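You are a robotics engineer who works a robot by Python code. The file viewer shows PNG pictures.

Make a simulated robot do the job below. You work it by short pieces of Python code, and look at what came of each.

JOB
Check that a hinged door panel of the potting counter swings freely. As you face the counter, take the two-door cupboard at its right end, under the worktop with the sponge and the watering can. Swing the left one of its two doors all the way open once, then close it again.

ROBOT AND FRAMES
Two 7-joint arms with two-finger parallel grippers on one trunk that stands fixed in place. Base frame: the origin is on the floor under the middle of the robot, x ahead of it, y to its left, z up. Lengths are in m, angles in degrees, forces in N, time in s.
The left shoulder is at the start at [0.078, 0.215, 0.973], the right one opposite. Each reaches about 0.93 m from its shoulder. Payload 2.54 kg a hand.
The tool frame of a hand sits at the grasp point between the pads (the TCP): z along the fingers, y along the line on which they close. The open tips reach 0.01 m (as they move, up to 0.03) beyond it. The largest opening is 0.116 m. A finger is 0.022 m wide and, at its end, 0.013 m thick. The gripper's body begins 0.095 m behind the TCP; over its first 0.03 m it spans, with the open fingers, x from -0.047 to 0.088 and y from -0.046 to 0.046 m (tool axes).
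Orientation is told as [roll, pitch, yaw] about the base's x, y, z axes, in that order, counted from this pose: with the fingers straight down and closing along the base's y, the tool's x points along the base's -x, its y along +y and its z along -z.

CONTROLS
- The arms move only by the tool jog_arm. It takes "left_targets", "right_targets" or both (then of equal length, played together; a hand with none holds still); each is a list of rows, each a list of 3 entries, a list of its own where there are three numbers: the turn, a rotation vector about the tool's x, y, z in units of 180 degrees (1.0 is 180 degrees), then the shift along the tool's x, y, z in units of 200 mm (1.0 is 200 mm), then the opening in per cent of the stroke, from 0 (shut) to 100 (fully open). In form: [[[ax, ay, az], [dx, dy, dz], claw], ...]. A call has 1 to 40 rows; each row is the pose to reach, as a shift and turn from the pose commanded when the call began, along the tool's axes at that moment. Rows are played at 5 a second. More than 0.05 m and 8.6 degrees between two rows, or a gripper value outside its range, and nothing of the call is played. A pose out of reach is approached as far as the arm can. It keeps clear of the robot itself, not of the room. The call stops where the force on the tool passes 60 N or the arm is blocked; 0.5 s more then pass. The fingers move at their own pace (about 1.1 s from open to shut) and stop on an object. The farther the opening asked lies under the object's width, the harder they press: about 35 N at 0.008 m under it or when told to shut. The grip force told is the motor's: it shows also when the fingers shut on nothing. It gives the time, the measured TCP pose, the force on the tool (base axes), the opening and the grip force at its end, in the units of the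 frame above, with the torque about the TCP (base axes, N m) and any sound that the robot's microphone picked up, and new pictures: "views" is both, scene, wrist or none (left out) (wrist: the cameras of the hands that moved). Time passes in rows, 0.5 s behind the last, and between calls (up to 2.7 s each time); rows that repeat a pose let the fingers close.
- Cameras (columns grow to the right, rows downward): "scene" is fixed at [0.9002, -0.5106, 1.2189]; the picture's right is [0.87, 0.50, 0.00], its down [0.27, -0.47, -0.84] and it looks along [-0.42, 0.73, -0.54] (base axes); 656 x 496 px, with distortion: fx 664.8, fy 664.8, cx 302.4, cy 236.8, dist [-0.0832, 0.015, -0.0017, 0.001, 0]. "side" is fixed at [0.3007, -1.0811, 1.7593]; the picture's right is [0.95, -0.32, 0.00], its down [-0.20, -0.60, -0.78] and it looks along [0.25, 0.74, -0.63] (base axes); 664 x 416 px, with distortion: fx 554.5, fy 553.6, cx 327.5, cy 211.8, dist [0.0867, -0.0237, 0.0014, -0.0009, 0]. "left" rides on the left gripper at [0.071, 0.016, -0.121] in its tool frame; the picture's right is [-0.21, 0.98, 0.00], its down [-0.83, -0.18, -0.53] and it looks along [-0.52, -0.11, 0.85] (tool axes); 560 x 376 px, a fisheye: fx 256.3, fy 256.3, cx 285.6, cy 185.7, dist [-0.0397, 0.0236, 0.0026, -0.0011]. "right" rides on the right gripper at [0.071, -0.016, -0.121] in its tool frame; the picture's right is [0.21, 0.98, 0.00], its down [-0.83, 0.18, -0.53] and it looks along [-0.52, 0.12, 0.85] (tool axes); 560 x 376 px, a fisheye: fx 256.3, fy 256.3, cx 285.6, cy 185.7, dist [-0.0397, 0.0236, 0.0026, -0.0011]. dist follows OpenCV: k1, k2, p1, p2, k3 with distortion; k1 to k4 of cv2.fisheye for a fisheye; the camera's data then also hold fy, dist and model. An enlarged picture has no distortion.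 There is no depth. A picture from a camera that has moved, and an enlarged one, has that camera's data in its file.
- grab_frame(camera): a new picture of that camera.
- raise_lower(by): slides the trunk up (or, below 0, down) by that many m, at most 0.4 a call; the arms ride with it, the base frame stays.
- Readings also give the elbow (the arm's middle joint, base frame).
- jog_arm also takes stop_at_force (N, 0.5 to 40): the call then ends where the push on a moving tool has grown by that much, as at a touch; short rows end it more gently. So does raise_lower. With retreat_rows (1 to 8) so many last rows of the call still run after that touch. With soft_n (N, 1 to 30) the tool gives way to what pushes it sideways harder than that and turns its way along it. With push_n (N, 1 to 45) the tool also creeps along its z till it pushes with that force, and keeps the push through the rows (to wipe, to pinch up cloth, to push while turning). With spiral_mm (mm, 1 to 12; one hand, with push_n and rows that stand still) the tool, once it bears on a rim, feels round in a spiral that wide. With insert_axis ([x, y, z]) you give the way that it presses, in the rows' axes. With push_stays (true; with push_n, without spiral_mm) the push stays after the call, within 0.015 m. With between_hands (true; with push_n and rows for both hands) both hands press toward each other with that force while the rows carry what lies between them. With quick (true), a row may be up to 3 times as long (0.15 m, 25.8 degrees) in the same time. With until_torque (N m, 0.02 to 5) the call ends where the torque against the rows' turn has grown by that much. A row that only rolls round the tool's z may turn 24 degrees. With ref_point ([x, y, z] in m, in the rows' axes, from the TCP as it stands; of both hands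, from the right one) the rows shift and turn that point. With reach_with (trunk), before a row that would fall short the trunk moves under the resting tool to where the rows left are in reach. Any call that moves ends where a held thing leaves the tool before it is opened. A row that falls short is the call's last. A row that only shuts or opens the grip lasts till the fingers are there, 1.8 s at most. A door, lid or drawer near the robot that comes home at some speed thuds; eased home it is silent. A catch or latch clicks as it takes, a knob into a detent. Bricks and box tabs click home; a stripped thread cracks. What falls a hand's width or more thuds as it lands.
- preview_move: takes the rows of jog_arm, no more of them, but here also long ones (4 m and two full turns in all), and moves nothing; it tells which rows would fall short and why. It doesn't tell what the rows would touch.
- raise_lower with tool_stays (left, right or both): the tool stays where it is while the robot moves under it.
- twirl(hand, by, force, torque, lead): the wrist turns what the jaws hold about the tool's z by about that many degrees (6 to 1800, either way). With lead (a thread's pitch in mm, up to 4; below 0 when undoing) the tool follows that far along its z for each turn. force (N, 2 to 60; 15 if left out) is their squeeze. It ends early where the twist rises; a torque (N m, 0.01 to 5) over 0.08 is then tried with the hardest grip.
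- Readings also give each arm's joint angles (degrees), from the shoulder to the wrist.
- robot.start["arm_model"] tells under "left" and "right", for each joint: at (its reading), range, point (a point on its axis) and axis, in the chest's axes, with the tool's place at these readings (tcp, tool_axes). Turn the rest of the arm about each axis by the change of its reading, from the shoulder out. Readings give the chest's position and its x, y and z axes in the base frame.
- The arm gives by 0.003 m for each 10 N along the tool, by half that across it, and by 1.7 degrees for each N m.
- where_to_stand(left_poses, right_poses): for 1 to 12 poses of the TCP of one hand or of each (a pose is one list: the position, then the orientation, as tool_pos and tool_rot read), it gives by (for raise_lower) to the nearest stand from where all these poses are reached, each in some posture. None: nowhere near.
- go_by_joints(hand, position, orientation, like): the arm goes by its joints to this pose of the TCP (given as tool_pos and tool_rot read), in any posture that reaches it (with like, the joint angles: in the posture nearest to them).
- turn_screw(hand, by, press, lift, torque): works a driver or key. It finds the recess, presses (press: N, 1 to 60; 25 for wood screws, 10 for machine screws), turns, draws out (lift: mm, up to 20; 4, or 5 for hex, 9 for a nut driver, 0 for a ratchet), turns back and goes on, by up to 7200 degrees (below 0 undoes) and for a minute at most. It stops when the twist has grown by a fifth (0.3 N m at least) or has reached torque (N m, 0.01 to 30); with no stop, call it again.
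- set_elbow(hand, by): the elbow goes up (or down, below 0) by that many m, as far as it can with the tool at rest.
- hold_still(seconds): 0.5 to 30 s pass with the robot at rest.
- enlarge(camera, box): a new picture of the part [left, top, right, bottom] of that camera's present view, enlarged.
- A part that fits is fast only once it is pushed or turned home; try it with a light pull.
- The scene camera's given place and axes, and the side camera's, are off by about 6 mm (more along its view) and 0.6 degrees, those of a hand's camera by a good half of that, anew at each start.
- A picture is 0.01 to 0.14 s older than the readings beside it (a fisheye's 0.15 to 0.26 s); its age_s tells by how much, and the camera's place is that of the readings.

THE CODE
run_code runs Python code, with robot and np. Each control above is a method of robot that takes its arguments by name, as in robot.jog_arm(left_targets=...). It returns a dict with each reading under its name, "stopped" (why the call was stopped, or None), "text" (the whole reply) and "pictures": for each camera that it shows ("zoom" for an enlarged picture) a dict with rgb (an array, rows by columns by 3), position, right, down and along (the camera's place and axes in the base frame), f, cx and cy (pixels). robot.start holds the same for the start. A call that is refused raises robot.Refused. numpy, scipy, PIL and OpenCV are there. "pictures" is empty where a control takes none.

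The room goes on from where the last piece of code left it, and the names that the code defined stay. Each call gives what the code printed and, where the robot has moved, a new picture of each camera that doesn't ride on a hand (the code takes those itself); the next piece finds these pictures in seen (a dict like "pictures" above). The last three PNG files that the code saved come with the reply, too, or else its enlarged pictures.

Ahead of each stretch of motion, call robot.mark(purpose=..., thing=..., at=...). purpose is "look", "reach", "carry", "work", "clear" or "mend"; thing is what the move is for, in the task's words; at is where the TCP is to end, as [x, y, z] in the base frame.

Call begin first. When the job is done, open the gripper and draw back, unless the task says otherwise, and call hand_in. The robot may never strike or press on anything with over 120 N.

Request:
begin()

```text
The code runs in /workdir/runs/start0.
time: 0.0
left_tool_pos: [0.3947, 0.1002, 0.9822]
left_tool_rot: [-0.1, 0.0, 0.1]
left_force: [0.8, 0.1, -0.6]
left_ft_torque: [0.01, -0.05, -0.01]
left_opening: 0.1163
left_grip_force: 0.0
left_joint angles: [115.4, 38.0, -75.5, 112.6, 121.5, -108.2, 82.5]
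left_elbow: [0.3347, 0.4164, 1.1029]
right_tool_pos: [0.5955, -0.2577, 0.9082]
right_tool_rot: [0.1, 0.0, -0.1]
right_force: [-0.2, -0.1, -1.1]
right_ft_torque: [-0.01, -0.02, -0.03]
right_opening: 0.1161
right_grip_force: 0.1
right_joint angles: [112.5, 44.7, -96.7, 82.1, -75.4, 101.3, -142.0]
right_elbow: [0.3184, -0.4449, 1.0723]
trunk travel left (down, up): [-0.21, 0.079]
chest position: [0.0495, 0.0005, 0.9725]
chest axes: [[1.0, 0.0, 0.0], [0.0, 1.0, 0.0], [0.0, 0.0, 1.0]]
at 0 s; pictures: scene, side
```

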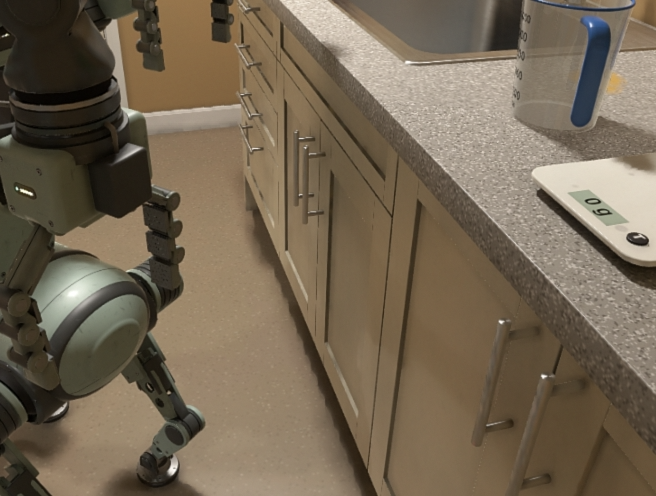

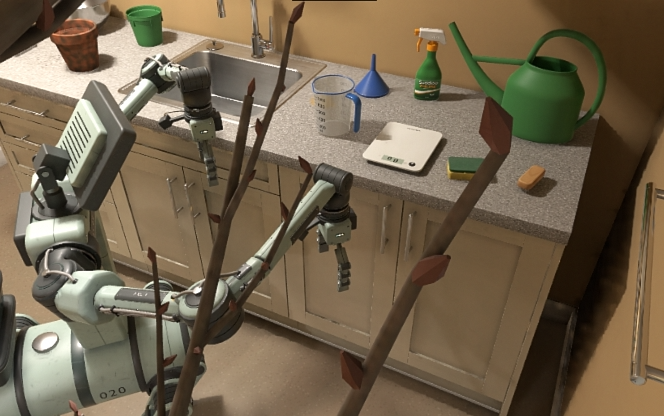

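```python
import numpy as np, cv2
from PIL import Image
print(robot.start.keys())
print(robot.start['arm_model'])
for k,v in robot.start['pictures'].items():
    print(k,{a:b for a,b in v.items() if a!='rgb'})
r=robot.grab_frame(camera='right'); print(r['text'])
R0=r['pictures']['right']; print({a:b for a,b in R0.items() if a!='rgb'})
Image.fromarray(R0['rgb']).resize((1120,752),Image.LANCZOS).save('r0.png')
r=robot.grab_frame(camera='left')
L0=r['pictures']['left']
Image.fromarray(L0['rgb']).resize((1120,752),Image.LANCZOS).save('l0.png')
S0=robot.start['pictures']['side']; C0=robot.start['pictures']['scene']
Image.fromarray(S0['rgb']).resize((1328,832),Image.LANCZOS).save('s0.png')
```

```text
dict_keys(['stopped', 'text', 'time', 'left_tool_pos', 'left_tool_rot', 'left_force', 'left_ft_torque', 'left_opening', 'left_grip_force', 'left_joint angles', 'left_elbow', 'right_tool_pos', 'right_tool_rot', 'right_force', 'right_ft_torque', 'right_opening', 'right_grip_force', 'right_joint angles', 'right_elbow', 'trunk travel left (down, up)', 'chest position', 'chest axes', 'pictures', 'arm_model'])
{'left': {'at': [115.35, 38.02, -75.55, 112.56, 121.5, -108.25, 82.46], 'range': [[-66.0, 170.0], [-23.0, 147.0], [-147.0, 147.0], [2.0, 144.0], [-164.0, 164.0], [-115.0, 115.0], [-172.0, 172.0]], 'point': [[0.03, 0.1506, 0.0], [0.03, 0.215, 0.0], [0.1048, 0.2797, 0.0354], [0.2878, 0.4153, 0.1277], [0.318, 0.3185, 0.1718], [0.3471, 0.101, 0.2446], [0.3471, 0.1009, 0.1896]], 'axis': [[0.0, -1.0, 0.0], [-0.4282, 0.0, 0.9037], [-0.7119, -0.616, -0.3373], [0.5536, -0.1966, -0.8093], [-0.126, 0.9408, -0.3147], [-0.9911, -0.1328, 0.0], [-0.0003, 0.0017, 1.0]], 'slides': [False, False, False, False, False, False, False], 'tcp': [0.3472, 0.1006, 0.0096], 'tool_axes': [[-1.0, -0.0017, -0.0003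], [-0.0017, 1.0, -0.0017], [0.0003, -0.0017, -1.0]]}, 'right': {'at': [112.47, 44.68, -96.65, 82.11, -75.37, 101.27, -141.97], 'range': [[-66.0, 170.0], [-23.0, 147.0], [-147.0, 147.0], [2.0, 144.0], [-164.0, 164.0], [-115.0, 115.0], [-172.0, 172.0]], 'point': [[0.03, -0.1506, 0.0], [0.03, -0.215, 0.0], [0.099, -0.2888, 0.0285], [0.2738, -0.447, 0.0983], [0.369, -0.3972, 0.1245], [0.5478, -0.2578, 0.1698], [0.5478, -0.2578, 0.1148]], 'axis': [[0.0, -1.0, 0.0], [0.3822, 0.0, -0.9241], [0.6571, -0.7031, 0.2718], [-0.3044, 0.0823, 0.949], [0.7733, 0.6031, 0.1957], [-0.615, 0.7885, 0.0005], [-0.0001, 0.0006, -1.0]], 'slides': [False, False, False, False, False, False, False], 'tcp': [0.5478, -0.2577, -0.0652], 'tool_axes': [[-1.0, 0.0014, 0.0001], [0.0014, 1.0, 0.0006], [-0.0001, 0.0006, -1.0]]}}
scene {'position': array([ 0.9002, -0.5106,  1.2189]), 'right': array([0.866 , 0.5001, 0.    ]), 'down': array([ 0.2693, -0.4663, -0.8426]), 'along': array([-0.4214,  0.7297, -0.5385]), 'f': 664.8, 'cx': 302.4, 'cy': 236.8, 'fy': 664.8, 'dist': array([-0.0832,  0.015 , -0.0017,  0.001 ,  0.    ]), 'model': 'radial', 'age_s': 0.057}
right {'position': array([ 0.5246, -0.2732,  1.0294]), 'right': array([-2.146e-01,  9.767e-01, -9.000e-04]), 'down': array([0.8257, 0.1819, 0.534 ]), 'along': array([ 0.5217,  0.1139, -0.8455]), 'f': 256.3, 'cx': 285.6, 'cy': 185.7, 'fy': 256.3, 'dist': array([-0.0397,  0.0236,  0.0026, -0.0011]), 'model': 'fisheye', 'age_s': 0.186}
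left {'position': array([0.3247, 0.1158, 1.1035]), 'right': array([ 0.2126,  0.9772, -0.0031]), 'down': array([ 0.8263, -0.1781,  0.5343]), 'along': array([ 0.5216, -0.1162, -0.8453]), 'f': 256.3, 'cx': 285.6, 'cy': 185.7, 'fy': 256.3, 'dist': array([-0.0397,  0.0236,  0.0026, -0.0011]), 'model': 'fisheye', 'age_s': 0.196}
side {'position': array([ 0.3007, -1.0811,  1.7593]), 'right': array([ 0.9465, -0.3226,  0.    ]), 'down': array([-0.2032, -0.5962, -0.7767]), 'along': array([ 0.2506,  0.7352, -0.6299]), 'f': 554.5, 'cx': 327.5, 'cy': 211.8, 'fy': 553.6, 'dist': array([ 0.0867, -0.0237,  0.0014, -0.0009,  0.    ]), 'model': 'radial', 'age_s': 0.095}
taken
{'position': array([ 0.5246, -0.2732,  1.0294]), 'right': array([-2.146e-01,  9.767e-01, -9.000e-04]), 'down': array([0.8257, 0.1819, 0.534 ]), 'along': array([ 0.5217,  0.1139, -0.8455]), 'f': 256.3, 'cx': 285.6, 'cy': 185.7, 'fy': 256.3, 'dist': array([-0.0397,  0.0236,  0.0026, -0.0011]), 'model': 'fisheye', 'age_s': 0.186}
at 0 s; pictures: r0.png, l0.png, s0.png
```

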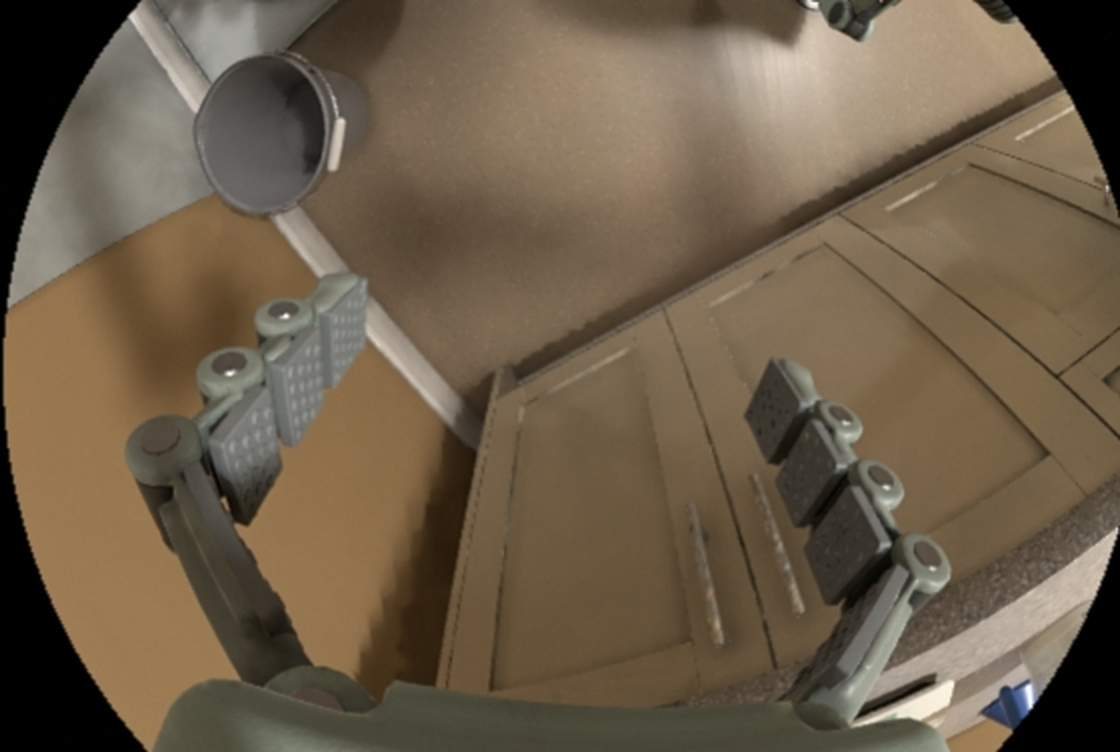

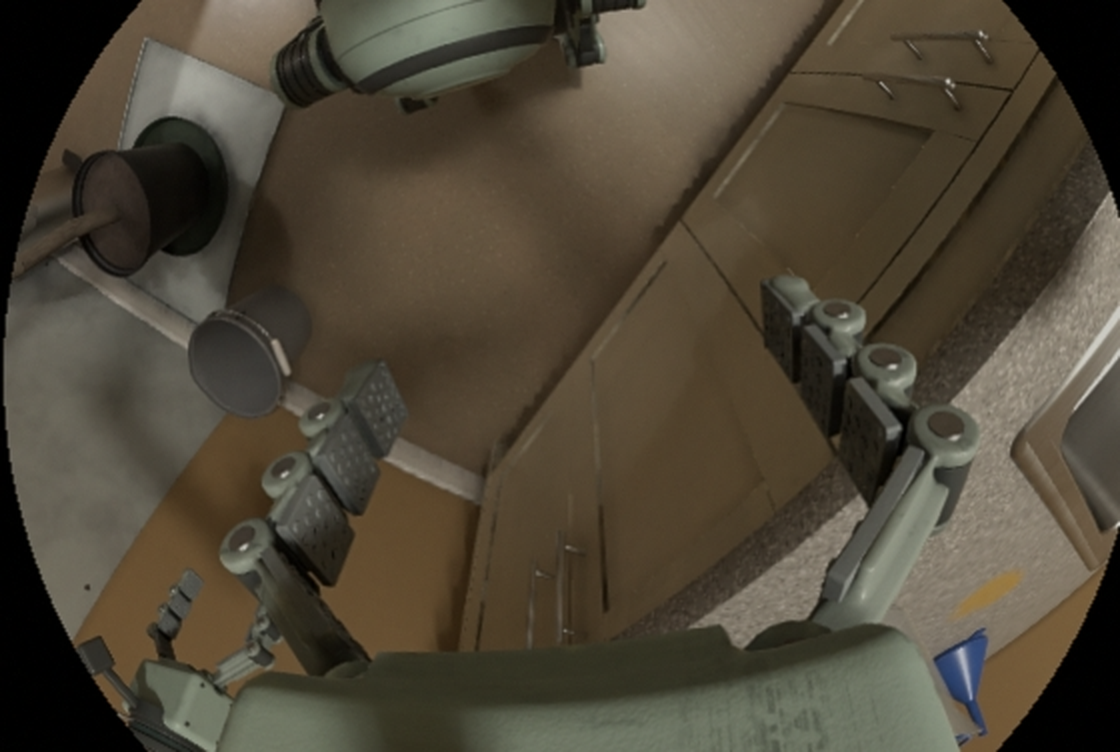

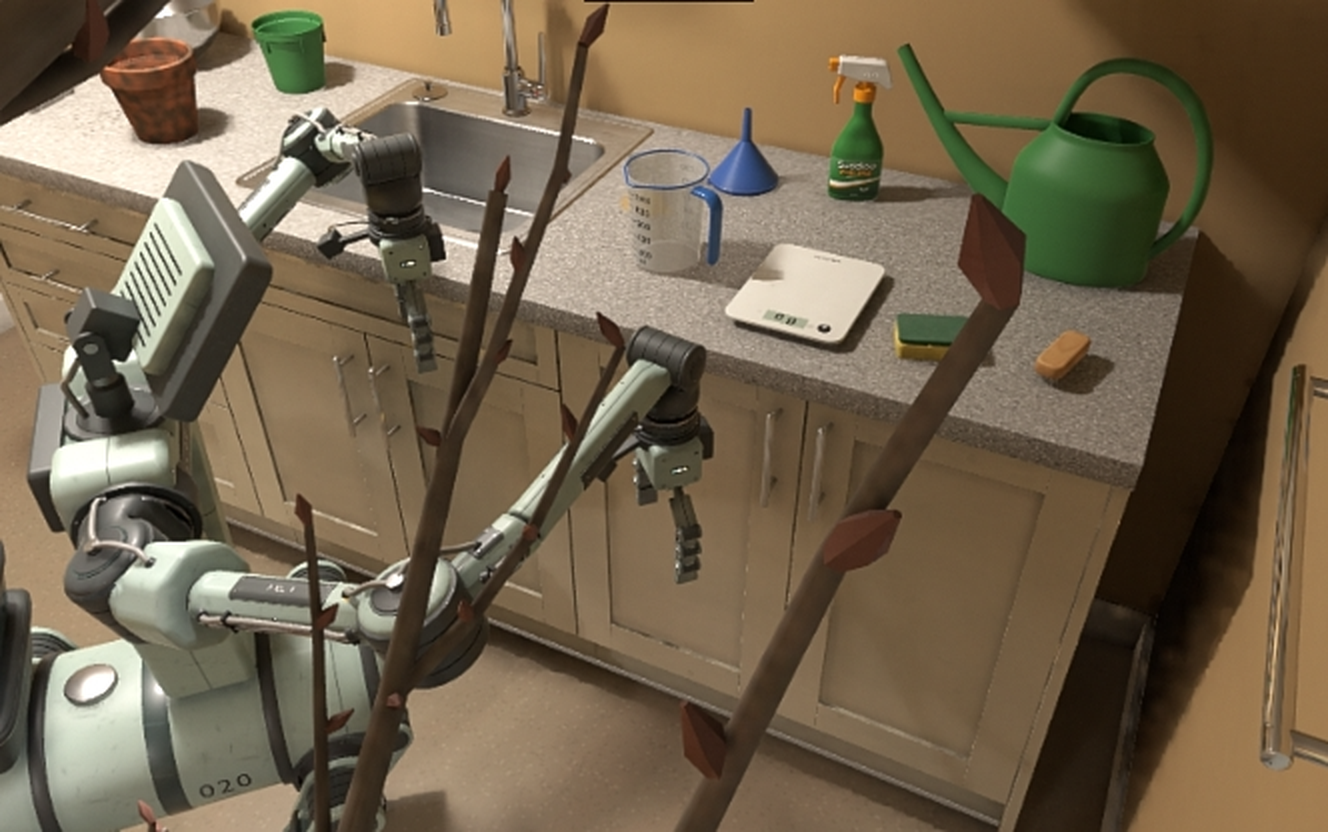

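```python
Z={}
def zoom(name,cam,box):
    r=robot.enlarge(camera=cam,box=box); p=r['pictures']['zoom']; Z[name]=p
    print(name,p['rgb'].shape,{a:b for a,b in p.items() if a!='rgb'})
    Image.fromarray(p['rgb']).save(name+'.png')
    return p
zoom('z1','scene',[440,290,620,496])
zoom('z2','side',[350,180,450,280])
zoom('z3','right',[320,210,440,345]);
```

```text
z1 (502, 656, 3) {'position': array([ 0.9002, -0.5106,  1.2189]), 'right': array([0.866 , 0.5001, 0.    ]), 'down': array([ 0.2693, -0.4663, -0.8426]), 'along': array([-0.4214,  0.7297, -0.5385]), 'f': 1553.4, 'cx': -209.1, 'cy': -124.9, 'age_s': 0.057}
z2 (415, 664, 3) {'position': array([ 0.3007, -1.0811,  1.7593]), 'right': array([ 0.9465, -0.3226,  0.    ]), 'down': array([-0.2032, -0.5962, -0.7767]), 'along': array([ 0.2506,  0.7352, -0.6299]), 'f': 2298.8, 'cx': 32.4, 'cy': 132.1, 'age_s': 0.095}
z3 (560, 560, 3) {'position': array([ 0.5246, -0.2732,  1.0294]), 'right': array([-2.146e-01,  9.767e-01, -9.000e-04]), 'down': array([0.8257, 0.1819, 0.534 ]), 'along': array([ 0.5217,  0.1139, -0.8455]), 'f': 725.9, 'cx': -74.5, 'cy': -69.8, 'age_s': 0.186}
at 0 s; pictures: z1.png, z2.png, z3.png
```

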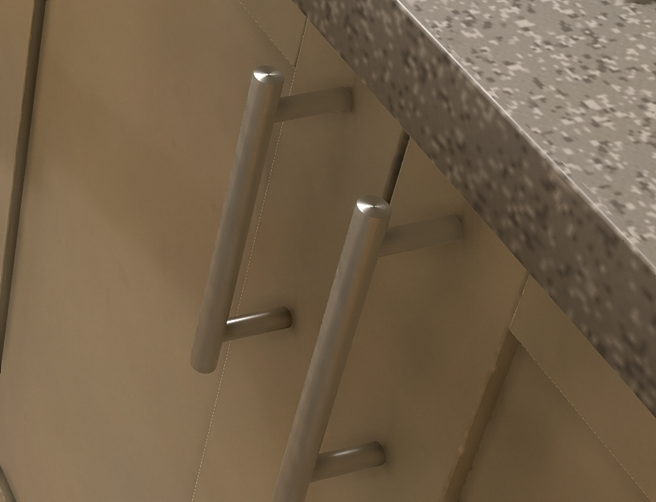

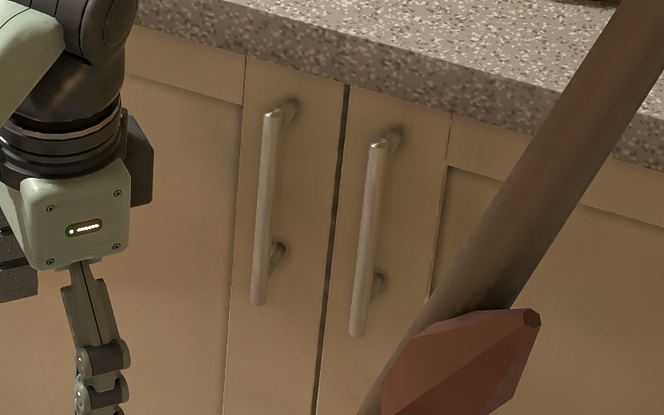

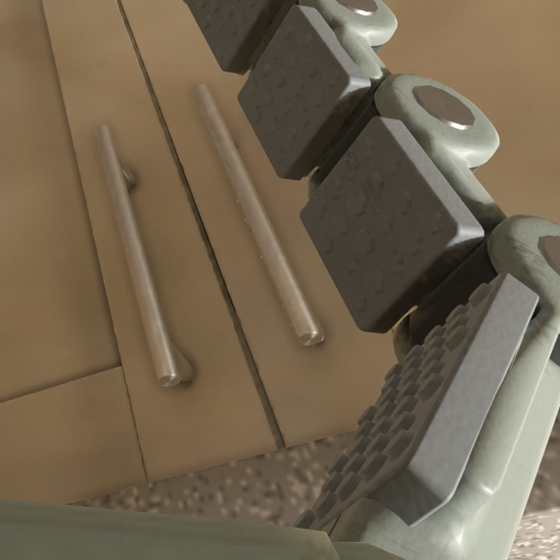

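```python
def ray(p,u,v):
    K=np.array([[p['f'],0,p['cx']],[0,p.get('fy',p['f']),p['cy']],[0,0,1.]])
    pt=np.array([[[u,v]]],float)
    if p.get('model')=='fisheye': x,y=cv2.fisheye.undistortPoints(pt,K,np.array(p['dist'],float))[0,0]
    elif p.get('model')=='radial': x,y=cv2.undistortPoints(pt,K,np.array(p['dist'],float))[0,0]
    else: x,y=(u-p['cx'])/p['f'],(v-p['cy'])/p['f']
    d=x*np.array(p['right'])+y*np.array(p['down'])+np.array(p['along'])
    return np.array(p['position']),d/np.linalg.norm(d)
def proj(p,X):
    X=np.atleast_2d(np.array(X,float))-p['position']
    c=np.stack([X@p['right'],X@p['down'],X@p['along']],1)
    K=np.array([[p['f'],0,p['cx']],[0,p.get('fy',p['f']),p['cy']],[0,0,1.]])
    if p.get('model')=='fisheye': return cv2.fisheye.projectPoints(c[None],np.zeros(3),np.zeros(3),K,np.array(p['dist'],float))[0][0]
    return cv2.projectPoints(c,np.zeros(3),np.zeros(3),K,np.array(p.get('dist',np.zeros(5)),float))[0][:,0]
def tri(*rs):
    A=np.zeros((3,3));b=np.zeros(3)
    for o,d in rs:
        M=np.eye(3)-np.outer(d,d);A+=M;b+=M@o
    X=np.linalg.solve(A,b)
    return X,[round(float(np.linalg.norm(np.cross(X-o,d)))*1000,1) for o,d in rs]
np.set_printoptions(precision=4,suppress=True)
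pts={'Ltop':((266,74),(272,114),(311,338)),'Lbot':((204,365),(258,302),(202,89)),'Rtop':((372,206),(378,144),(168,380))}
for k,(a,b,c) in pts.items():
    ra,rb,rc=ray(Z['z1'],*a),ray(Z['z2'],*b),ray(Z['z3'],*c)
    print(k,tri(ra,rb,rc),tri(ra,rb),tri(ra,rc),tri(rb,rc))
print('Rbot',tri(ray(Z['z2'],357,333),ray(Z['z3'],104,128)))
print('Lpost top foot',tri(ray(Z['z1'],349,98),ray(Z['z2'],290,107)))
print('Lpost bot foot',tri(ray(Z['z1'],287,317),ray(Z['z2'],277,249)))
print('Rpost top foot',tri(ray(Z['z1'],458,227),ray(Z['z2'],393,137)))
print('Rpost bot foot',tri(ray(Z['z1'],380,453),ray(Z['z2'],377,279)))
zoom('z4','scene',[330,130,470,330])
zoom('z5','side',[240,140,440,400])
zoom('z6','right',[300,70,560,330]);
```

```text
Ltop (array([ 0.8261, -0.0227,  0.8347]), [1.8, 7.9, 6.9]) (array([ 0.8266, -0.0207,  0.8286]), [4.4, 4.4]) (array([ 0.8276, -0.0197,  0.8372]), [3.1, 3.1]) (array([ 0.8192, -0.0305,  0.8406]), [7.0, 7.0])
Lbot (array([ 0.828 , -0.0194,  0.6651]), [1.4, 8.7, 7.7]) (array([ 0.8272, -0.0196,  0.6599]), [4.8, 4.8]) (array([ 0.8279, -0.0183,  0.6705]), [3.2, 3.2]) (array([ 0.8327, -0.0143,  0.6582]), [8.0, 8.0])
Rtop (array([ 0.8776, -0.0738,  0.8347]), [1.3, 7.3, 6.7]) (array([ 0.8783, -0.0713,  0.828 ]), [3.8, 3.8]) (array([ 0.8788, -0.0715,  0.8374]), [3.1, 3.1]) (array([ 0.8735, -0.0772,  0.8376]), [6.8, 6.8])
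Rbot (array([ 0.8848, -0.066 ,  0.6578]), [7.1, 7.1])
Lpost top foot (array([0.855 , 0.0105, 0.8046]), [5.1, 5.1])
Lpost bot foot (array([0.8532, 0.0092, 0.6776]), [4.7, 4.7])
Rpost top foot (array([ 0.9064, -0.0404,  0.8039]), [4.7, 4.7])
Rpost bot foot (array([ 0.9052, -0.0436,  0.6789]), [4.4, 4.4])
z4 (502, 656, 3) {'position': array([ 0.9002, -0.5106,  1.2189]), 'right': array([0.866 , 0.5001, 0.    ]), 'down': array([ 0.2693, -0.4663, -0.8426]), 'along': array([-0.4214,  0.7297, -0.5385]), 'f': 1657.0, 'cx': 83.3, 'cy': 267.4, 'age_s': 0.057}
z5 (415, 664, 3) {'position': array([ 0.3007, -1.0811,  1.7593]), 'right': array([ 0.9465, -0.3226,  0.    ]), 'down': array([-0.2032, -0.5962, -0.7767]), 'along': array([ 0.2506,  0.7352, -0.6299]), 'f': 890.8, 'cx': 311.9, 'cy': 115.3, 'age_s': 0.095}
z6 (560, 560, 3) {'position': array([ 0.5246, -0.2732,  1.0294]), 'right': array([-0.2146,  0.9767, -0.0009]), 'down': array([0.8257, 0.1819, 0.534 ]), 'along': array([ 0.5217,  0.1139, -0.8455]), 'f': 130.5, 'cx': 279.8, 'cy': 279.8, 'age_s': 0.186}
at 0 s; pictures: z4.png, z5.png, z6.png
```

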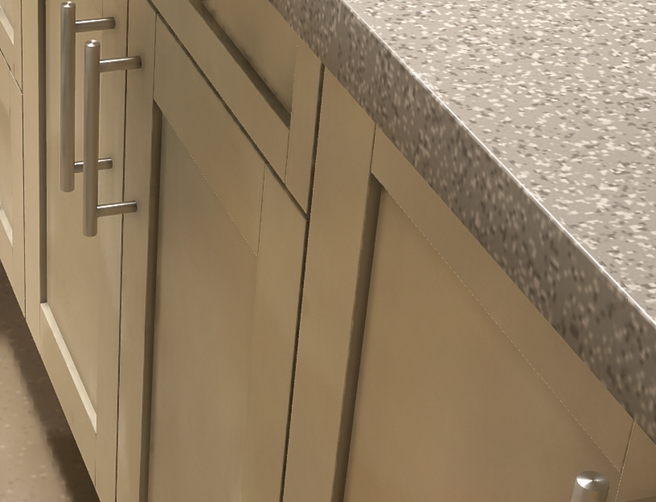

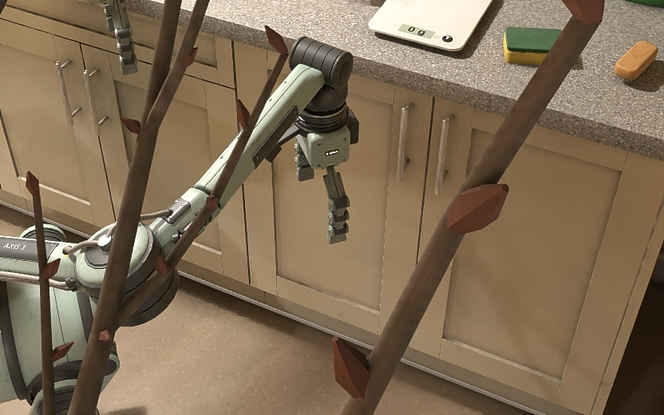

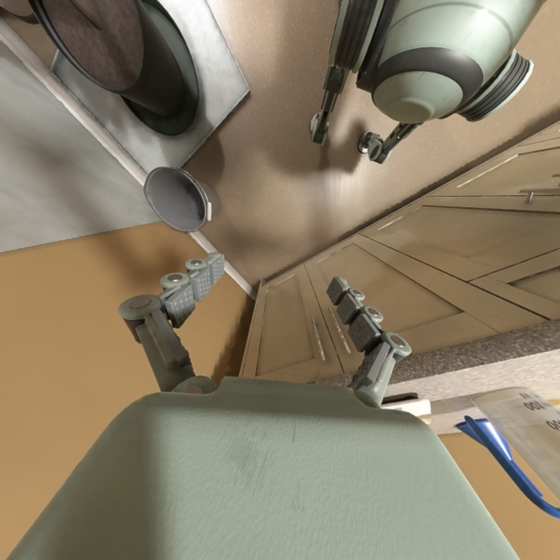

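```python
zoom('z7','right',[390,80,450,140])
zoom('z8','right',[500,160,560,220])
zoom('z9','left',[310,80,370,140]);
```

```text
z7 (560, 560, 3) {'position': array([ 0.5246, -0.2732,  1.0294]), 'right': array([-0.2146,  0.9767, -0.0009]), 'down': array([0.8257, 0.1819, 0.534 ]), 'along': array([ 0.5217,  0.1139, -0.8455]), 'f': 1466.3, 'cx': -645.5, 'cy': 808.4, 'age_s': 0.186}
z8 (560, 560, 3) {'position': array([ 0.5246, -0.2732,  1.0294]), 'right': array([-0.2146,  0.9767, -0.0009]), 'down': array([0.8257, 0.1819, 0.534 ]), 'along': array([ 0.5217,  0.1139, -0.8455]), 'f': 725.4, 'cx': -825.4, 'cy': 257.8, 'age_s': 0.186}
z9 (560, 560, 3) {'position': array([0.3247, 0.1158, 1.1035]), 'right': array([ 0.2126,  0.9772, -0.0031]), 'down': array([ 0.8263, -0.1781,  0.5343]), 'along': array([ 0.5216, -0.1162, -0.8453]), 'f': 2005.1, 'cx': -185.5, 'cy': 923.3, 'age_s': 0.196}
at 0 s; pictures: z7.png, z8.png, z9.png
```

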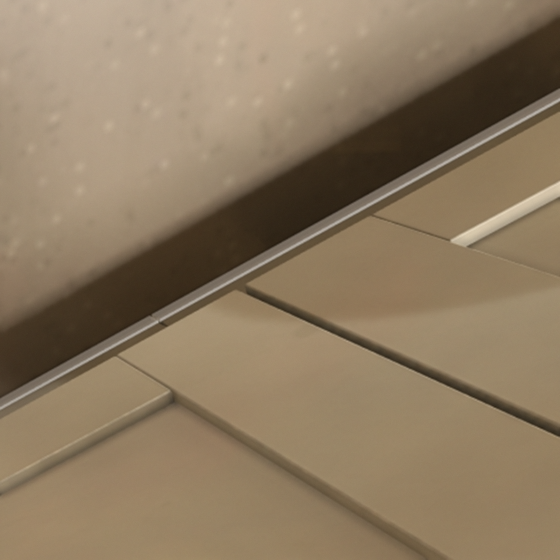

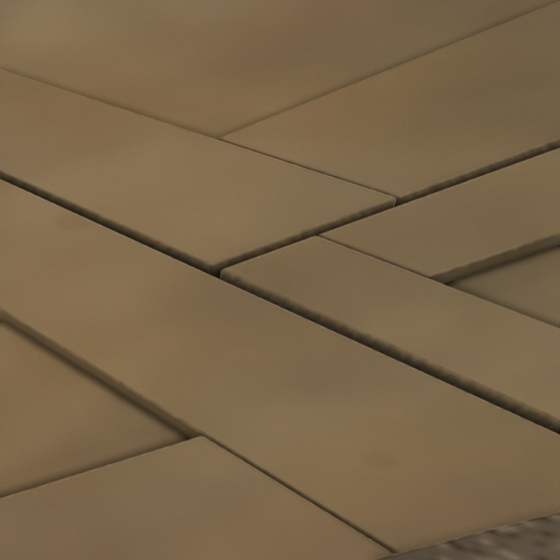

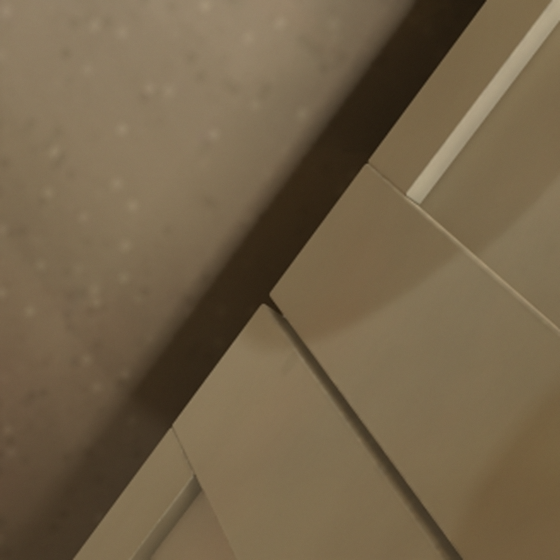

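```python
zoom('z10','scene',[310,400,430,496])
zoom('z11','side',[250,160,330,230])
zoom('z12','left',[250,255,320,325]);
```

```text
z10 (502, 656, 3) {'position': array([ 0.9002, -0.5106,  1.2189]), 'right': array([0.866 , 0.5001, 0.    ]), 'down': array([ 0.2693, -0.4663, -0.8426]), 'along': array([-0.4214,  0.7297, -0.5385]), 'f': 3347.4, 'cx': -17.7, 'cy': -827.0, 'age_s': 0.057}
z11 (415, 664, 3) {'position': array([ 0.3007, -1.0811,  1.7593]), 'right': array([ 0.9465, -0.3226,  0.    ]), 'down': array([-0.2032, -0.5962, -0.7767]), 'along': array([ 0.2506,  0.7352, -0.6299]), 'f': 3284.0, 'cx': 553.5, 'cy': 306.8, 'age_s': 0.095}
z12 (560, 560, 3) {'position': array([0.3247, 0.1158, 1.1035]), 'right': array([ 0.2126,  0.9772, -0.0031]), 'down': array([ 0.8263, -0.1781,  0.5343]), 'along': array([ 0.5216, -0.1162, -0.8453]), 'f': 1654.2, 'cx': 284.5, 'cy': -459.6, 'age_s': 0.196}
at 0 s; pictures: z10.png, z11.png, z12.png
```

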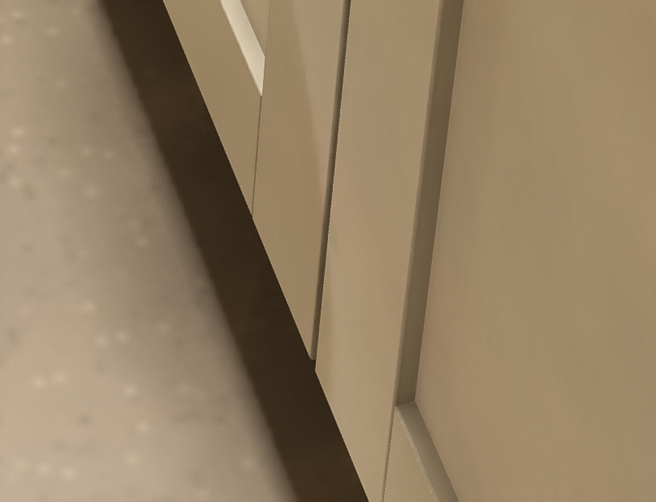

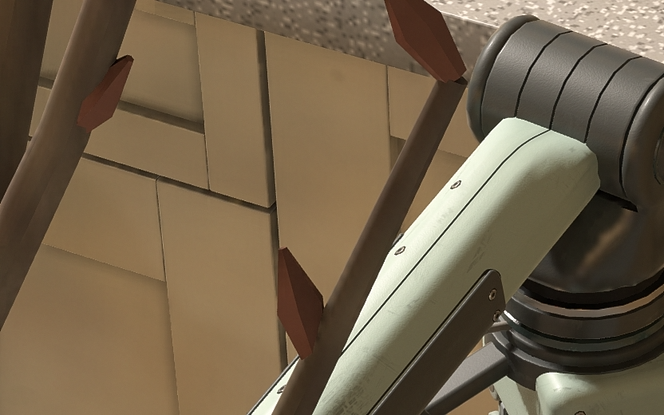

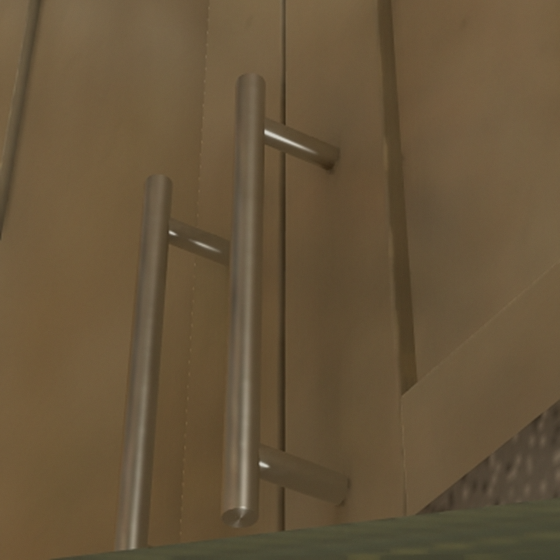

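```python
from scipy.optimize import least_squares
from scipy.spatial.transform import Rotation as Rot
camof={'z1':'scene','z4':'scene','z10':'scene','z2':'side','z5':'side','z11':'side','z3':'right','z7':'right','z8':'right','z9':'left','z12':'left'}
obs={
'Ltop':[('z1',266,74),('z2',272,114),('z3',311,338),('z12',239,517)],
'Lbot':[('z1',204,365),('z2',258,302),('z3',202,90),('z12',251,80)],
'Rtop':[('z1',372,206),('z2',378,144),('z3',168,380)],
'Rbot':[('z2',357,333),('z3',104,129),('z12',159,180)],
'Lpt':[('z1',349,98),('z2',290,107),('z12',345,490)],
'Lpb':[('z1',287,317),('z2',277,249),('z12',334,157)],
'junc':[('z4',307,217),('z8',218,272),('z11',273,208)],
'hbot':[('z7',238,289),('z9',263,303),('z10',316,370),('z5',250,286)],
'panbl':[('z7',171,391),('z9',194,474),('z10',395,406)],
'pantl':[('z8',202,436),('z4',371,172)],
'pantr':[('z1',294,66),('z2',243,105),('z12',402,396)],
'Rpantl':[('z1',510,328),('z2',447,165),('z3',122,366)],
}
cams=['scene','side','right','left']; names=list(obs)
X0=np.array([tri(*[ray(Z[z],u,v) for z,u,v in obs[k]])[0] for k in names])
def adj(p,d):
    q=dict(p);Rm=Rot.from_rotvec(d[3:]).as_matrix()
    q['position']=p['position']+d[:3]
    for a in('right','down','along'):q[a]=Rm@p[a]
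    return q
def res(x):
    D=x[:24].reshape(4,6);X=x[24:].reshape(-1,3);r=[]
    for i,k in enumerate(names):
        for z,u,v in obs[k]:
            q=adj(Z[z],D[cams.index(camof[z])]);r+=list((proj(q,X[i])[0]-[u,v])/1.5)
    for i,c in enumerate(cams):
        s=1 if i<2 else .55
        r+=list(D[i,:3]/(0.005*s))+list(D[i,3:]/(np.radians(.45)*s))
    g=dict(zip(names,X))
    for a,b in(('Ltop','Lbot'),('Rtop','Rbot'),('Lpt','Lpb'),('panbl','pantl')): r+=list((g[a]-g[b])[:2]/0.0007)
    for a,b in(('Ltop','Rtop'),('pantl','pantr'),('pantr','Rpantl')): r.append((g[a]-g[b])[2]/0.0007)
    return np.array(r)
sol=least_squares(res,np.r_[np.zeros(24),X0.ravel()],x_scale=0.01)
D=sol.x[:24].reshape(4,6);G=dict(zip(names,sol.x[24:].reshape(-1,3)))
print(sol.cost,D)
for k in G:print(k,G[k])
t=G['Rpantl']-G['pantl'];t[2]=0;t/=np.linalg.norm(t);n=np.array([-t[1],t[0],0]);print(t,n,np.degrees(np.arctan2(n[1],n[0])))
for k in G:print(k,(G[k]-G['junc'])@t,(G[k]-G['junc'])@n)
```

```text
18.303526781313753 [[ 0.003   0.0016  0.0047 -0.0009 -0.0095  0.0039]
 [ 0.001   0.0019  0.0005  0.0067 -0.0032 -0.0011]
 [ 0.0014  0.0011 -0.004   0.0007  0.0009 -0.0018]
 [-0.0026 -0.0021  0.0025  0.0006  0.0048 -0.0038]]
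Ltop [ 0.8319 -0.0146  0.8335]
Lbot [ 0.8326 -0.0144  0.666 ]
Rtop [ 0.8836 -0.0662  0.8336]
Rbot [ 0.8838 -0.0657  0.6662]
Lpt [0.86   0.0133 0.8133]
Lpb [0.8595 0.013  0.6856]
junc [0.6071 0.2625 0.7319]
hbot [0.6098 0.2598 0.1634]
panbl [0.6589 0.2112 0.2309]
pantl [0.6588 0.2116 0.801 ]
pantr [0.8343 0.038  0.8006]
Rpantl [ 0.9369 -0.0642  0.8006]
[ 0.71   -0.7042  0.    ] [0.7042 0.71   0.    ] 45.23431710493532
Ltop 0.3547628846367053 -0.03841785041204592
Lbot 0.355119103034538 -0.03784125228908682
Rtop 0.4277926926775399 -0.03863533224908886
Rbot 0.42762752784509234 -0.03817952351874117
Lpt 0.3550527465854267 0.0011890471683473217
Lpb 0.3549173849123796 0.0005356486771978127
junc 0.0 0.0
hbot 0.0038072998537160797 -0.00010140945067944017
panbl 0.07286924139052177 5.027835553119168e-05
pantl 0.07254324079100032 0.00024022744749644653
pantr 0.3194016310518709 0.0005686404531710667
Rpantl 0.46420287782159614 0.0002402274474964312
at 0 s; pictures: none, as the robot has not moved
```

```python
zoom('z13','scene',[0,0,330,496])
zoom('z14','side',[130,40,380,300])
zoom('z15','left',[100,0,400,120]);
```

```text
z13 (502, 656, 3) {'position': array([ 0.9002, -0.5106,  1.2189]), 'right': array([0.866 , 0.5001, 0.    ]), 'down': array([ 0.2693, -0.4663, -0.8426]), 'along': array([-0.4214,  0.7297, -0.5385]), 'f': 652.4, 'cx': 363.2, 'cy': 238.3, 'age_s': 0.057}
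z14 (415, 664, 3) {'position': array([ 0.3007, -1.0811,  1.7593]), 'right': array([ 0.9465, -0.3226,  0.    ]), 'down': array([-0.2032, -0.5962, -0.7767]), 'along': array([ 0.2506,  0.7352, -0.6299]), 'f': 888.8, 'cx': 446.3, 'cy': 273.7, 'age_s': 0.095}
z15 (560, 560, 3) {'position': array([0.3247, 0.1158, 1.1035]), 'right': array([ 0.2126,  0.9772, -0.0031]), 'down': array([ 0.8263, -0.1781,  0.5343]), 'along': array([ 0.5216, -0.1162, -0.8453]), 'f': 308.6, 'cx': 370.1, 'cy': 505.8, 'age_s': 0.196}
at 0 s; pictures: z13.png, z14.png, z15.png
```

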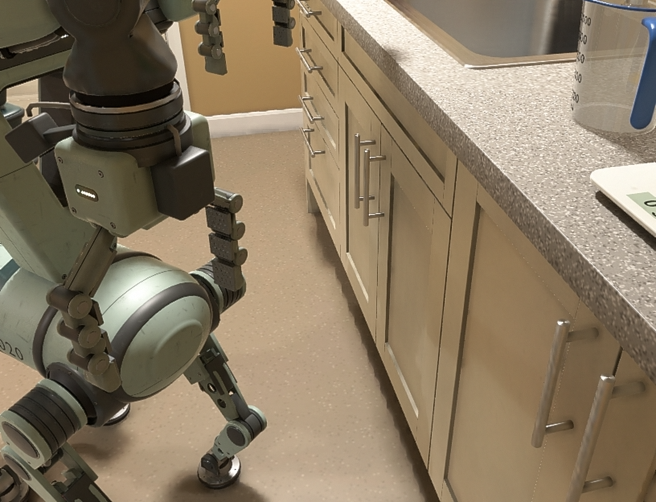

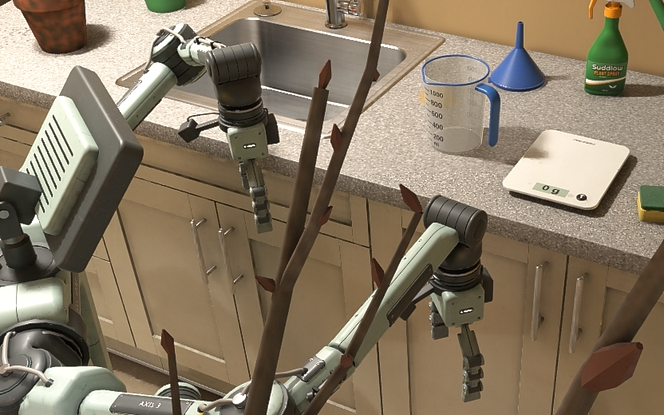

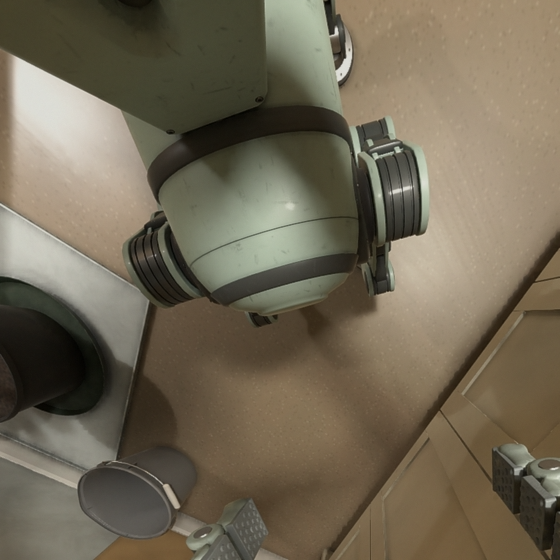

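```python
camof.update({'z6':'right','z13':'scene','z14':'side','z15':'left'})
def A(z): return adj(Z[z],D[cams.index(camof[z])])
H0=np.array([0.6095,0.2605,0])
for nm,o in {'nose':[('z13',182,340),('z6',402,97)],'lknee':[('z13',245,428),('z6',378,150),('z15',382,283)],'lhip':[('z13',218,285),('z6',490,97),('z15',405,190)]}.items():
    X,e=tri(*[ray(A(z),u,v) for z,u,v in o]);d=X-H0;print(nm,X,e,np.hypot(*d[:2]),np.degrees(np.arctan2(d[1],d[0])))
# worktop edges: planes via rays, intersect in (n,z)
def nz(z,u,v):
    o,d=ray(A(z),u,v);return np.array([(o-H0)@n,o[2]]),np.array([d@n,d[2]])
def isect(a,b):
    s=np.linalg.solve(np.c_[a[1],-b[1]],b[0]-a[0]);return a[0]+s[0]*a[1]
print('top edge',isect(nz('z1',520,131),nz('z2',400,54)),'low edge',isect(nz('z1',410,134),nz('z2',347,84)))
AM=robot.start['arm_model']; CH=np.array(robot.start['chest position'])
def fk(h,q,dz=0):
    m=AM[h];R=np.eye(3);p=np.zeros(3);P=[];Ax=[]
    for i in range(7):
        a=np.array(m['axis'][i]);a=a/np.linalg.norm(a);c=np.array(m['point'][i])
        P.append(R@c+p);Ax.append(R@a)
        Ri=cv2.Rodrigues(a*np.radians(q[i]-m['at'][i]))[0]
        p=R@(c-Ri@c)+p;R=R@Ri
    off=CH+[-0.002,0,dz]
    return R@np.array(m['tcp'])+p+off,R@np.array(m['tool_axes']).T,np.array(P)+off,np.array(Ax)
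for h in('left','right'):
    print(fk(h,robot.start[h+'_joint angles'])[:3])
RB=np.diag([-1.,1,-1])
def rpy2R(r): return Rot.from_euler('xyz',r,degrees=True).as_matrix()@RB
def R2rpy(R): return Rot.from_matrix(R@RB).as_euler('xyz',degrees=True)
def Rz(a): return Rot.from_euler('z',a,degrees=True).as_matrix()
HB=np.array([0.8322,-0.0145,0.75])
def gpose(th,tilt,dl,up=False,z=0.75,H=H0):
    p=H+Rz(-th)@(HB-H);p[2]=z
    R=rpy2R([0,-(90-tilt),45+dl-th])
    if up:R=R@Rz(180)
    return p,R
print(gpose(0,30,0))
for h in('left','right'):
  for tilt in(10,30,45,60):
    for dl in(-30,0,30):
      out=[]
      for up in (False,True):
        ps=[list(p)+list(R2rpy(R)) for p,R in[gpose(th,tilt,dl,up) for th in range(0,121,15)]]
        r=robot.where_to_stand(**{h+'_poses':ps});out.append(r.get('by'))
      print(h,tilt,dl,out)
print(r)
```

```text
nose [ 0.3004 -0.033   0.5732] [22.0, 22.0] 0.42628150034109863 -136.4864995752025
lknee [0.257  0.1439 0.1911] [2.3, 14.5, 13.6] 0.37125313815312205 -161.6916331395337
lhip [0.1951 0.194  0.4994] [5.0, 10.6, 6.8] 0.41967603716665564 -170.88193960172023
top edge [-0.0274  0.8994] low edge [-0.0404  0.8752]
(array([0.3945, 0.1007, 0.9825]), array([[-1.    , -0.0012,  0.002 ],
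       [-0.0012,  1.    , -0.0027],
       [-0.002 , -0.0027, -1.    ]]), array([[0.0775, 0.1511, 0.9725],
       [0.0775, 0.2155, 0.9725],
       [0.1523, 0.2802, 1.008 ],
       [0.3352, 0.4157, 1.1005],
       [0.3653, 0.3189, 1.1446],
       [0.394 , 0.1013, 1.2175],
       [0.3941, 0.1012, 1.1625]]))
(array([ 0.5953, -0.2577,  0.9073]), array([[-1.    ,  0.0017, -0.0003],
       [ 0.0017,  1.    , -0.0005],
       [ 0.0003, -0.0005, -1.    ]]), array([[ 0.0775, -0.1501,  0.9725],
       [ 0.0775, -0.2145,  0.9725],
       [ 0.1465, -0.2883,  1.001 ],
       [ 0.3212, -0.4466,  1.0709],
       [ 0.4164, -0.3969,  1.0971],
       [ 0.5953, -0.2576,  1.1423],
       [ 0.5953, -0.2576,  1.0873]]))
(array([ 0.8322, -0.0145,  0.75  ]), array([[-0.3536, -0.7071,  0.6124],
       [-0.3536,  0.7071,  0.6124],
       [-0.866 ,  0.    , -0.5   ]]))
left 10 -30 [0.0, 0.0]
left 10 0 [None, None]
left 10 30 [None, None]
left 30 -30 [None, None]
left 30 0 [None, None]
left 30 30 [None, None]
left 45 -30 [None, None]
left 45 0 [None, None]
left 45 30 [None, None]
left 60 -30 [None, None]
left 60 0 [None, None]
left 60 30 [None, None]
right 10 -30 [None, None]
right 10 0 [None, None]
right 10 30 [None, None]
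right 30 -30 [None, None]
right 30 0 [None, None]
right 30 30 [None, None]
right 45 -30 [None, None]
right 45 0 [None, None]
right 45 30 [None, None]
right 60 -30 [None, None]
right 60 0 [None, None]
right 60 30 [None, None]
{'stopped': None, 'text': 'by: None', 'by': None, 'pictures': {}}
at 0 s; pictures: scene, side
```

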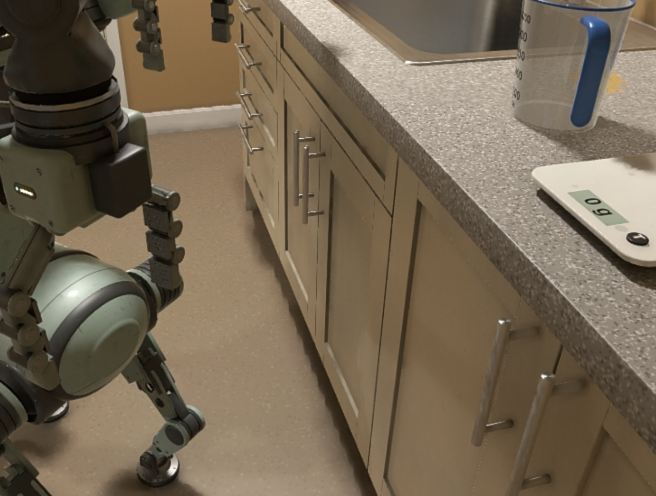

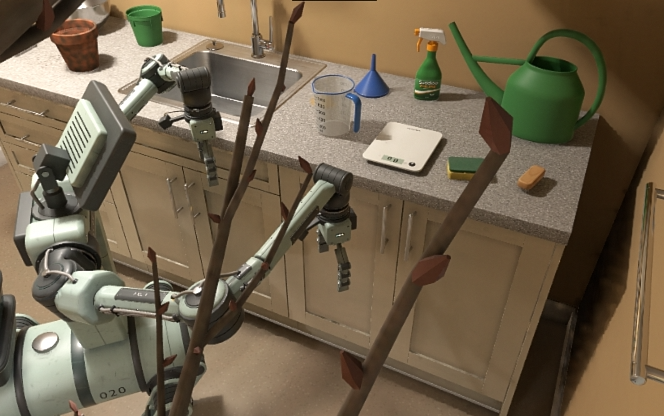

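```python
zoom('z16','scene',[0,230,230,496]);camof['z16']='scene'
zoom('z17','left',[130,0,330,70]);camof['z17']='left'
zoom('z18','right',[390,0,540,30]);camof['z18']='right'
import time
t0=time.time()
for h in('left','right'):
  for tilt in(0,20,40,60):
    for dl in(-40,-20,0,20,40):
      s=''
      for th in (0,30,50,60,70,80,90,100,110):
        p,R=gpose(th,tilt,dl,False,z=0.77)
        r=robot.where_to_stand(**{h+'_poses':[list(p)+list(R2rpy(R))]});b=r.get('by')
        s+='  --- ' if b is None else ' %5.2f'%b
      print(h,tilt,dl,s)
      if time.time()-t0>100:break
print(time.time()-t0)
```

```text
z16 (502, 656, 3) {'position': array([ 0.9002, -0.5106,  1.2189]), 'right': array([0.866 , 0.5001, 0.    ]), 'down': array([ 0.2693, -0.4663, -0.8426]), 'along': array([-0.4214,  0.7297, -0.5385]), 'f': 1212.6, 'cx': 675.2, 'cy': 12.3, 'age_s': 0.057}
z17 (560, 560, 3) {'position': array([0.3247, 0.1158, 1.1035]), 'right': array([ 0.2126,  0.9772, -0.0031]), 'down': array([ 0.8263, -0.1781,  0.5343]), 'along': array([ 0.5216, -0.1162, -0.8453]), 'f': 492.9, 'cx': 451.8, 'cy': 671.4, 'age_s': 0.196}
z18 (560, 560, 3) {'position': array([ 0.5246, -0.2732,  1.0294]), 'right': array([-0.2146,  0.9767, -0.0009]), 'down': array([0.8257, 0.1819, 0.534 ]), 'along': array([ 0.5217,  0.1139, -0.8455]), 'f': 342.7, 'cx': -175.2, 'cy': 734.8, 'age_s': 0.186}
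solution.py:74: UserWarning: Gimbal lock detected. Setting third angle to zero since it is not possible to uniquely determine all angles.
left 0 -40  -0.20  0.00  0.00  0.00  0.00  0.00  0.00  0.00  0.00
left 0 -20  -0.20  0.00  0.00  0.00  0.00  0.00  0.00  0.00  0.00
left 0 0   ---   0.00  0.00  0.00  0.00  ---   ---   ---   0.00
left 0 20   ---  -0.20  0.00  0.00  0.00  0.00  ---   ---   --- 
left 0 40   ---   ---   0.00 -0.10  0.00  0.00  ---   ---   --- 
left 20 -40  -0.10  0.00  0.00  0.00  0.00  0.00  0.00  0.00  0.00
left 20 -20  -0.10  0.00  0.00  0.00  ---   ---   ---   ---   0.00
left 20 0   ---   0.00  0.00  0.00  0.00  ---   ---   ---   --- 
left 20 20   ---  -0.10  0.00  0.00  0.00  ---   ---   ---   --- 
left 20 40   ---   ---   0.00  0.00  0.00  0.00  ---   ---   --- 
left 40 -40   0.00  0.00  0.00  0.00  0.00  0.00 -0.20 -0.20  0.00
left 40 -20   ---   0.00  0.00  0.00  0.00 -0.20  ---   ---  -0.20
left 40 0   ---   0.00  0.00  0.00  0.00  ---   ---   ---   --- 
left 40 20   ---   0.00  0.00  0.00  0.00  ---   ---   ---   --- 
left 40 40   ---   ---   0.00  0.00  0.00  0.00  ---   ---   --- 
left 60 -40   ---   0.00  0.00  0.00  0.00  0.00  0.00 -0.10 -0.10
left 60 -20   ---   0.00  0.00  0.00  0.00  0.00 -0.20 -0.20 -0.20
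left 60 0   ---   0.00  0.00  0.00  0.00  0.00 -0.20 -0.20 -0.20
left 60 20   ---  -0.10  0.00  0.00  0.00  0.00  ---   ---   --- 
left 60 40   ---   ---   0.00  0.00  0.00  0.00  ---   ---   --- 
right 0 -40  -0.20  0.00  0.00 -0.20 -0.10  ---   ---   ---   --- 
right 0 -20  -0.20  0.00  0.00  0.00 -0.20  ---   ---   ---   --- 
right 0 0  -0.20  0.00  0.00  0.00  0.00 -0.20  ---   ---   --- 
right 0 20  -0.20  0.00  0.00  0.00  0.00  0.00  ---   ---   --- 
right 0 40   ---   0.00  0.00  0.00  0.00  0.00  ---   ---   --- 
right 20 -40  -0.10  0.00  0.00  0.00 -0.10  ---   ---   ---   --- 
right 20 -20  -0.10  0.00  0.00  0.00  0.00 -0.10  ---   ---   --- 
right 20 0  -0.10  0.00  0.00  0.00  0.00 -0.10  ---   ---   --- 
right 20 20   ---   0.00  0.00  0.00  0.00  0.00  ---   ---   --- 
right 20 40   ---   0.00  0.00  ---   ---   ---   ---   ---   --- 
right 40 -40   0.00  0.00  0.00  0.00 -0.10 -0.10 -0.10  ---   --- 
right 40 -20   0.00  0.00  0.00  0.00  0.00  0.00  0.00  ---   --- 
right 40 0   0.00  0.00  0.00  0.00  0.00  0.00  0.00  ---   --- 
right 40 20   ---   0.00  0.00  0.00  0.00  0.00  0.00  ---   --- 
right 40 40   ---   0.00  0.00  0.00 -0.20  ---   ---   ---   --- 
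right 60 -40   ---   0.00  0.00 -0.20  ---   ---   ---  -0.20 -0.20
right 60 -20   ---   0.00  0.00 -0.20  ---   0.00  0.00  0.00 -0.20
right 60 0   ---   0.00  0.00  0.00  0.00  0.00  0.00  0.00 -0.20
right 60 20   ---   0.00  0.00  0.00  0.00  0.00  0.00  0.00 -0.10
right 60 40   ---   0.00  0.00  0.00  0.00  0.00  0.00  0.00 -0.10
43.69123578071594
at 0 s; pictures: scene, side, z16.png, z17.png, z18.png
```

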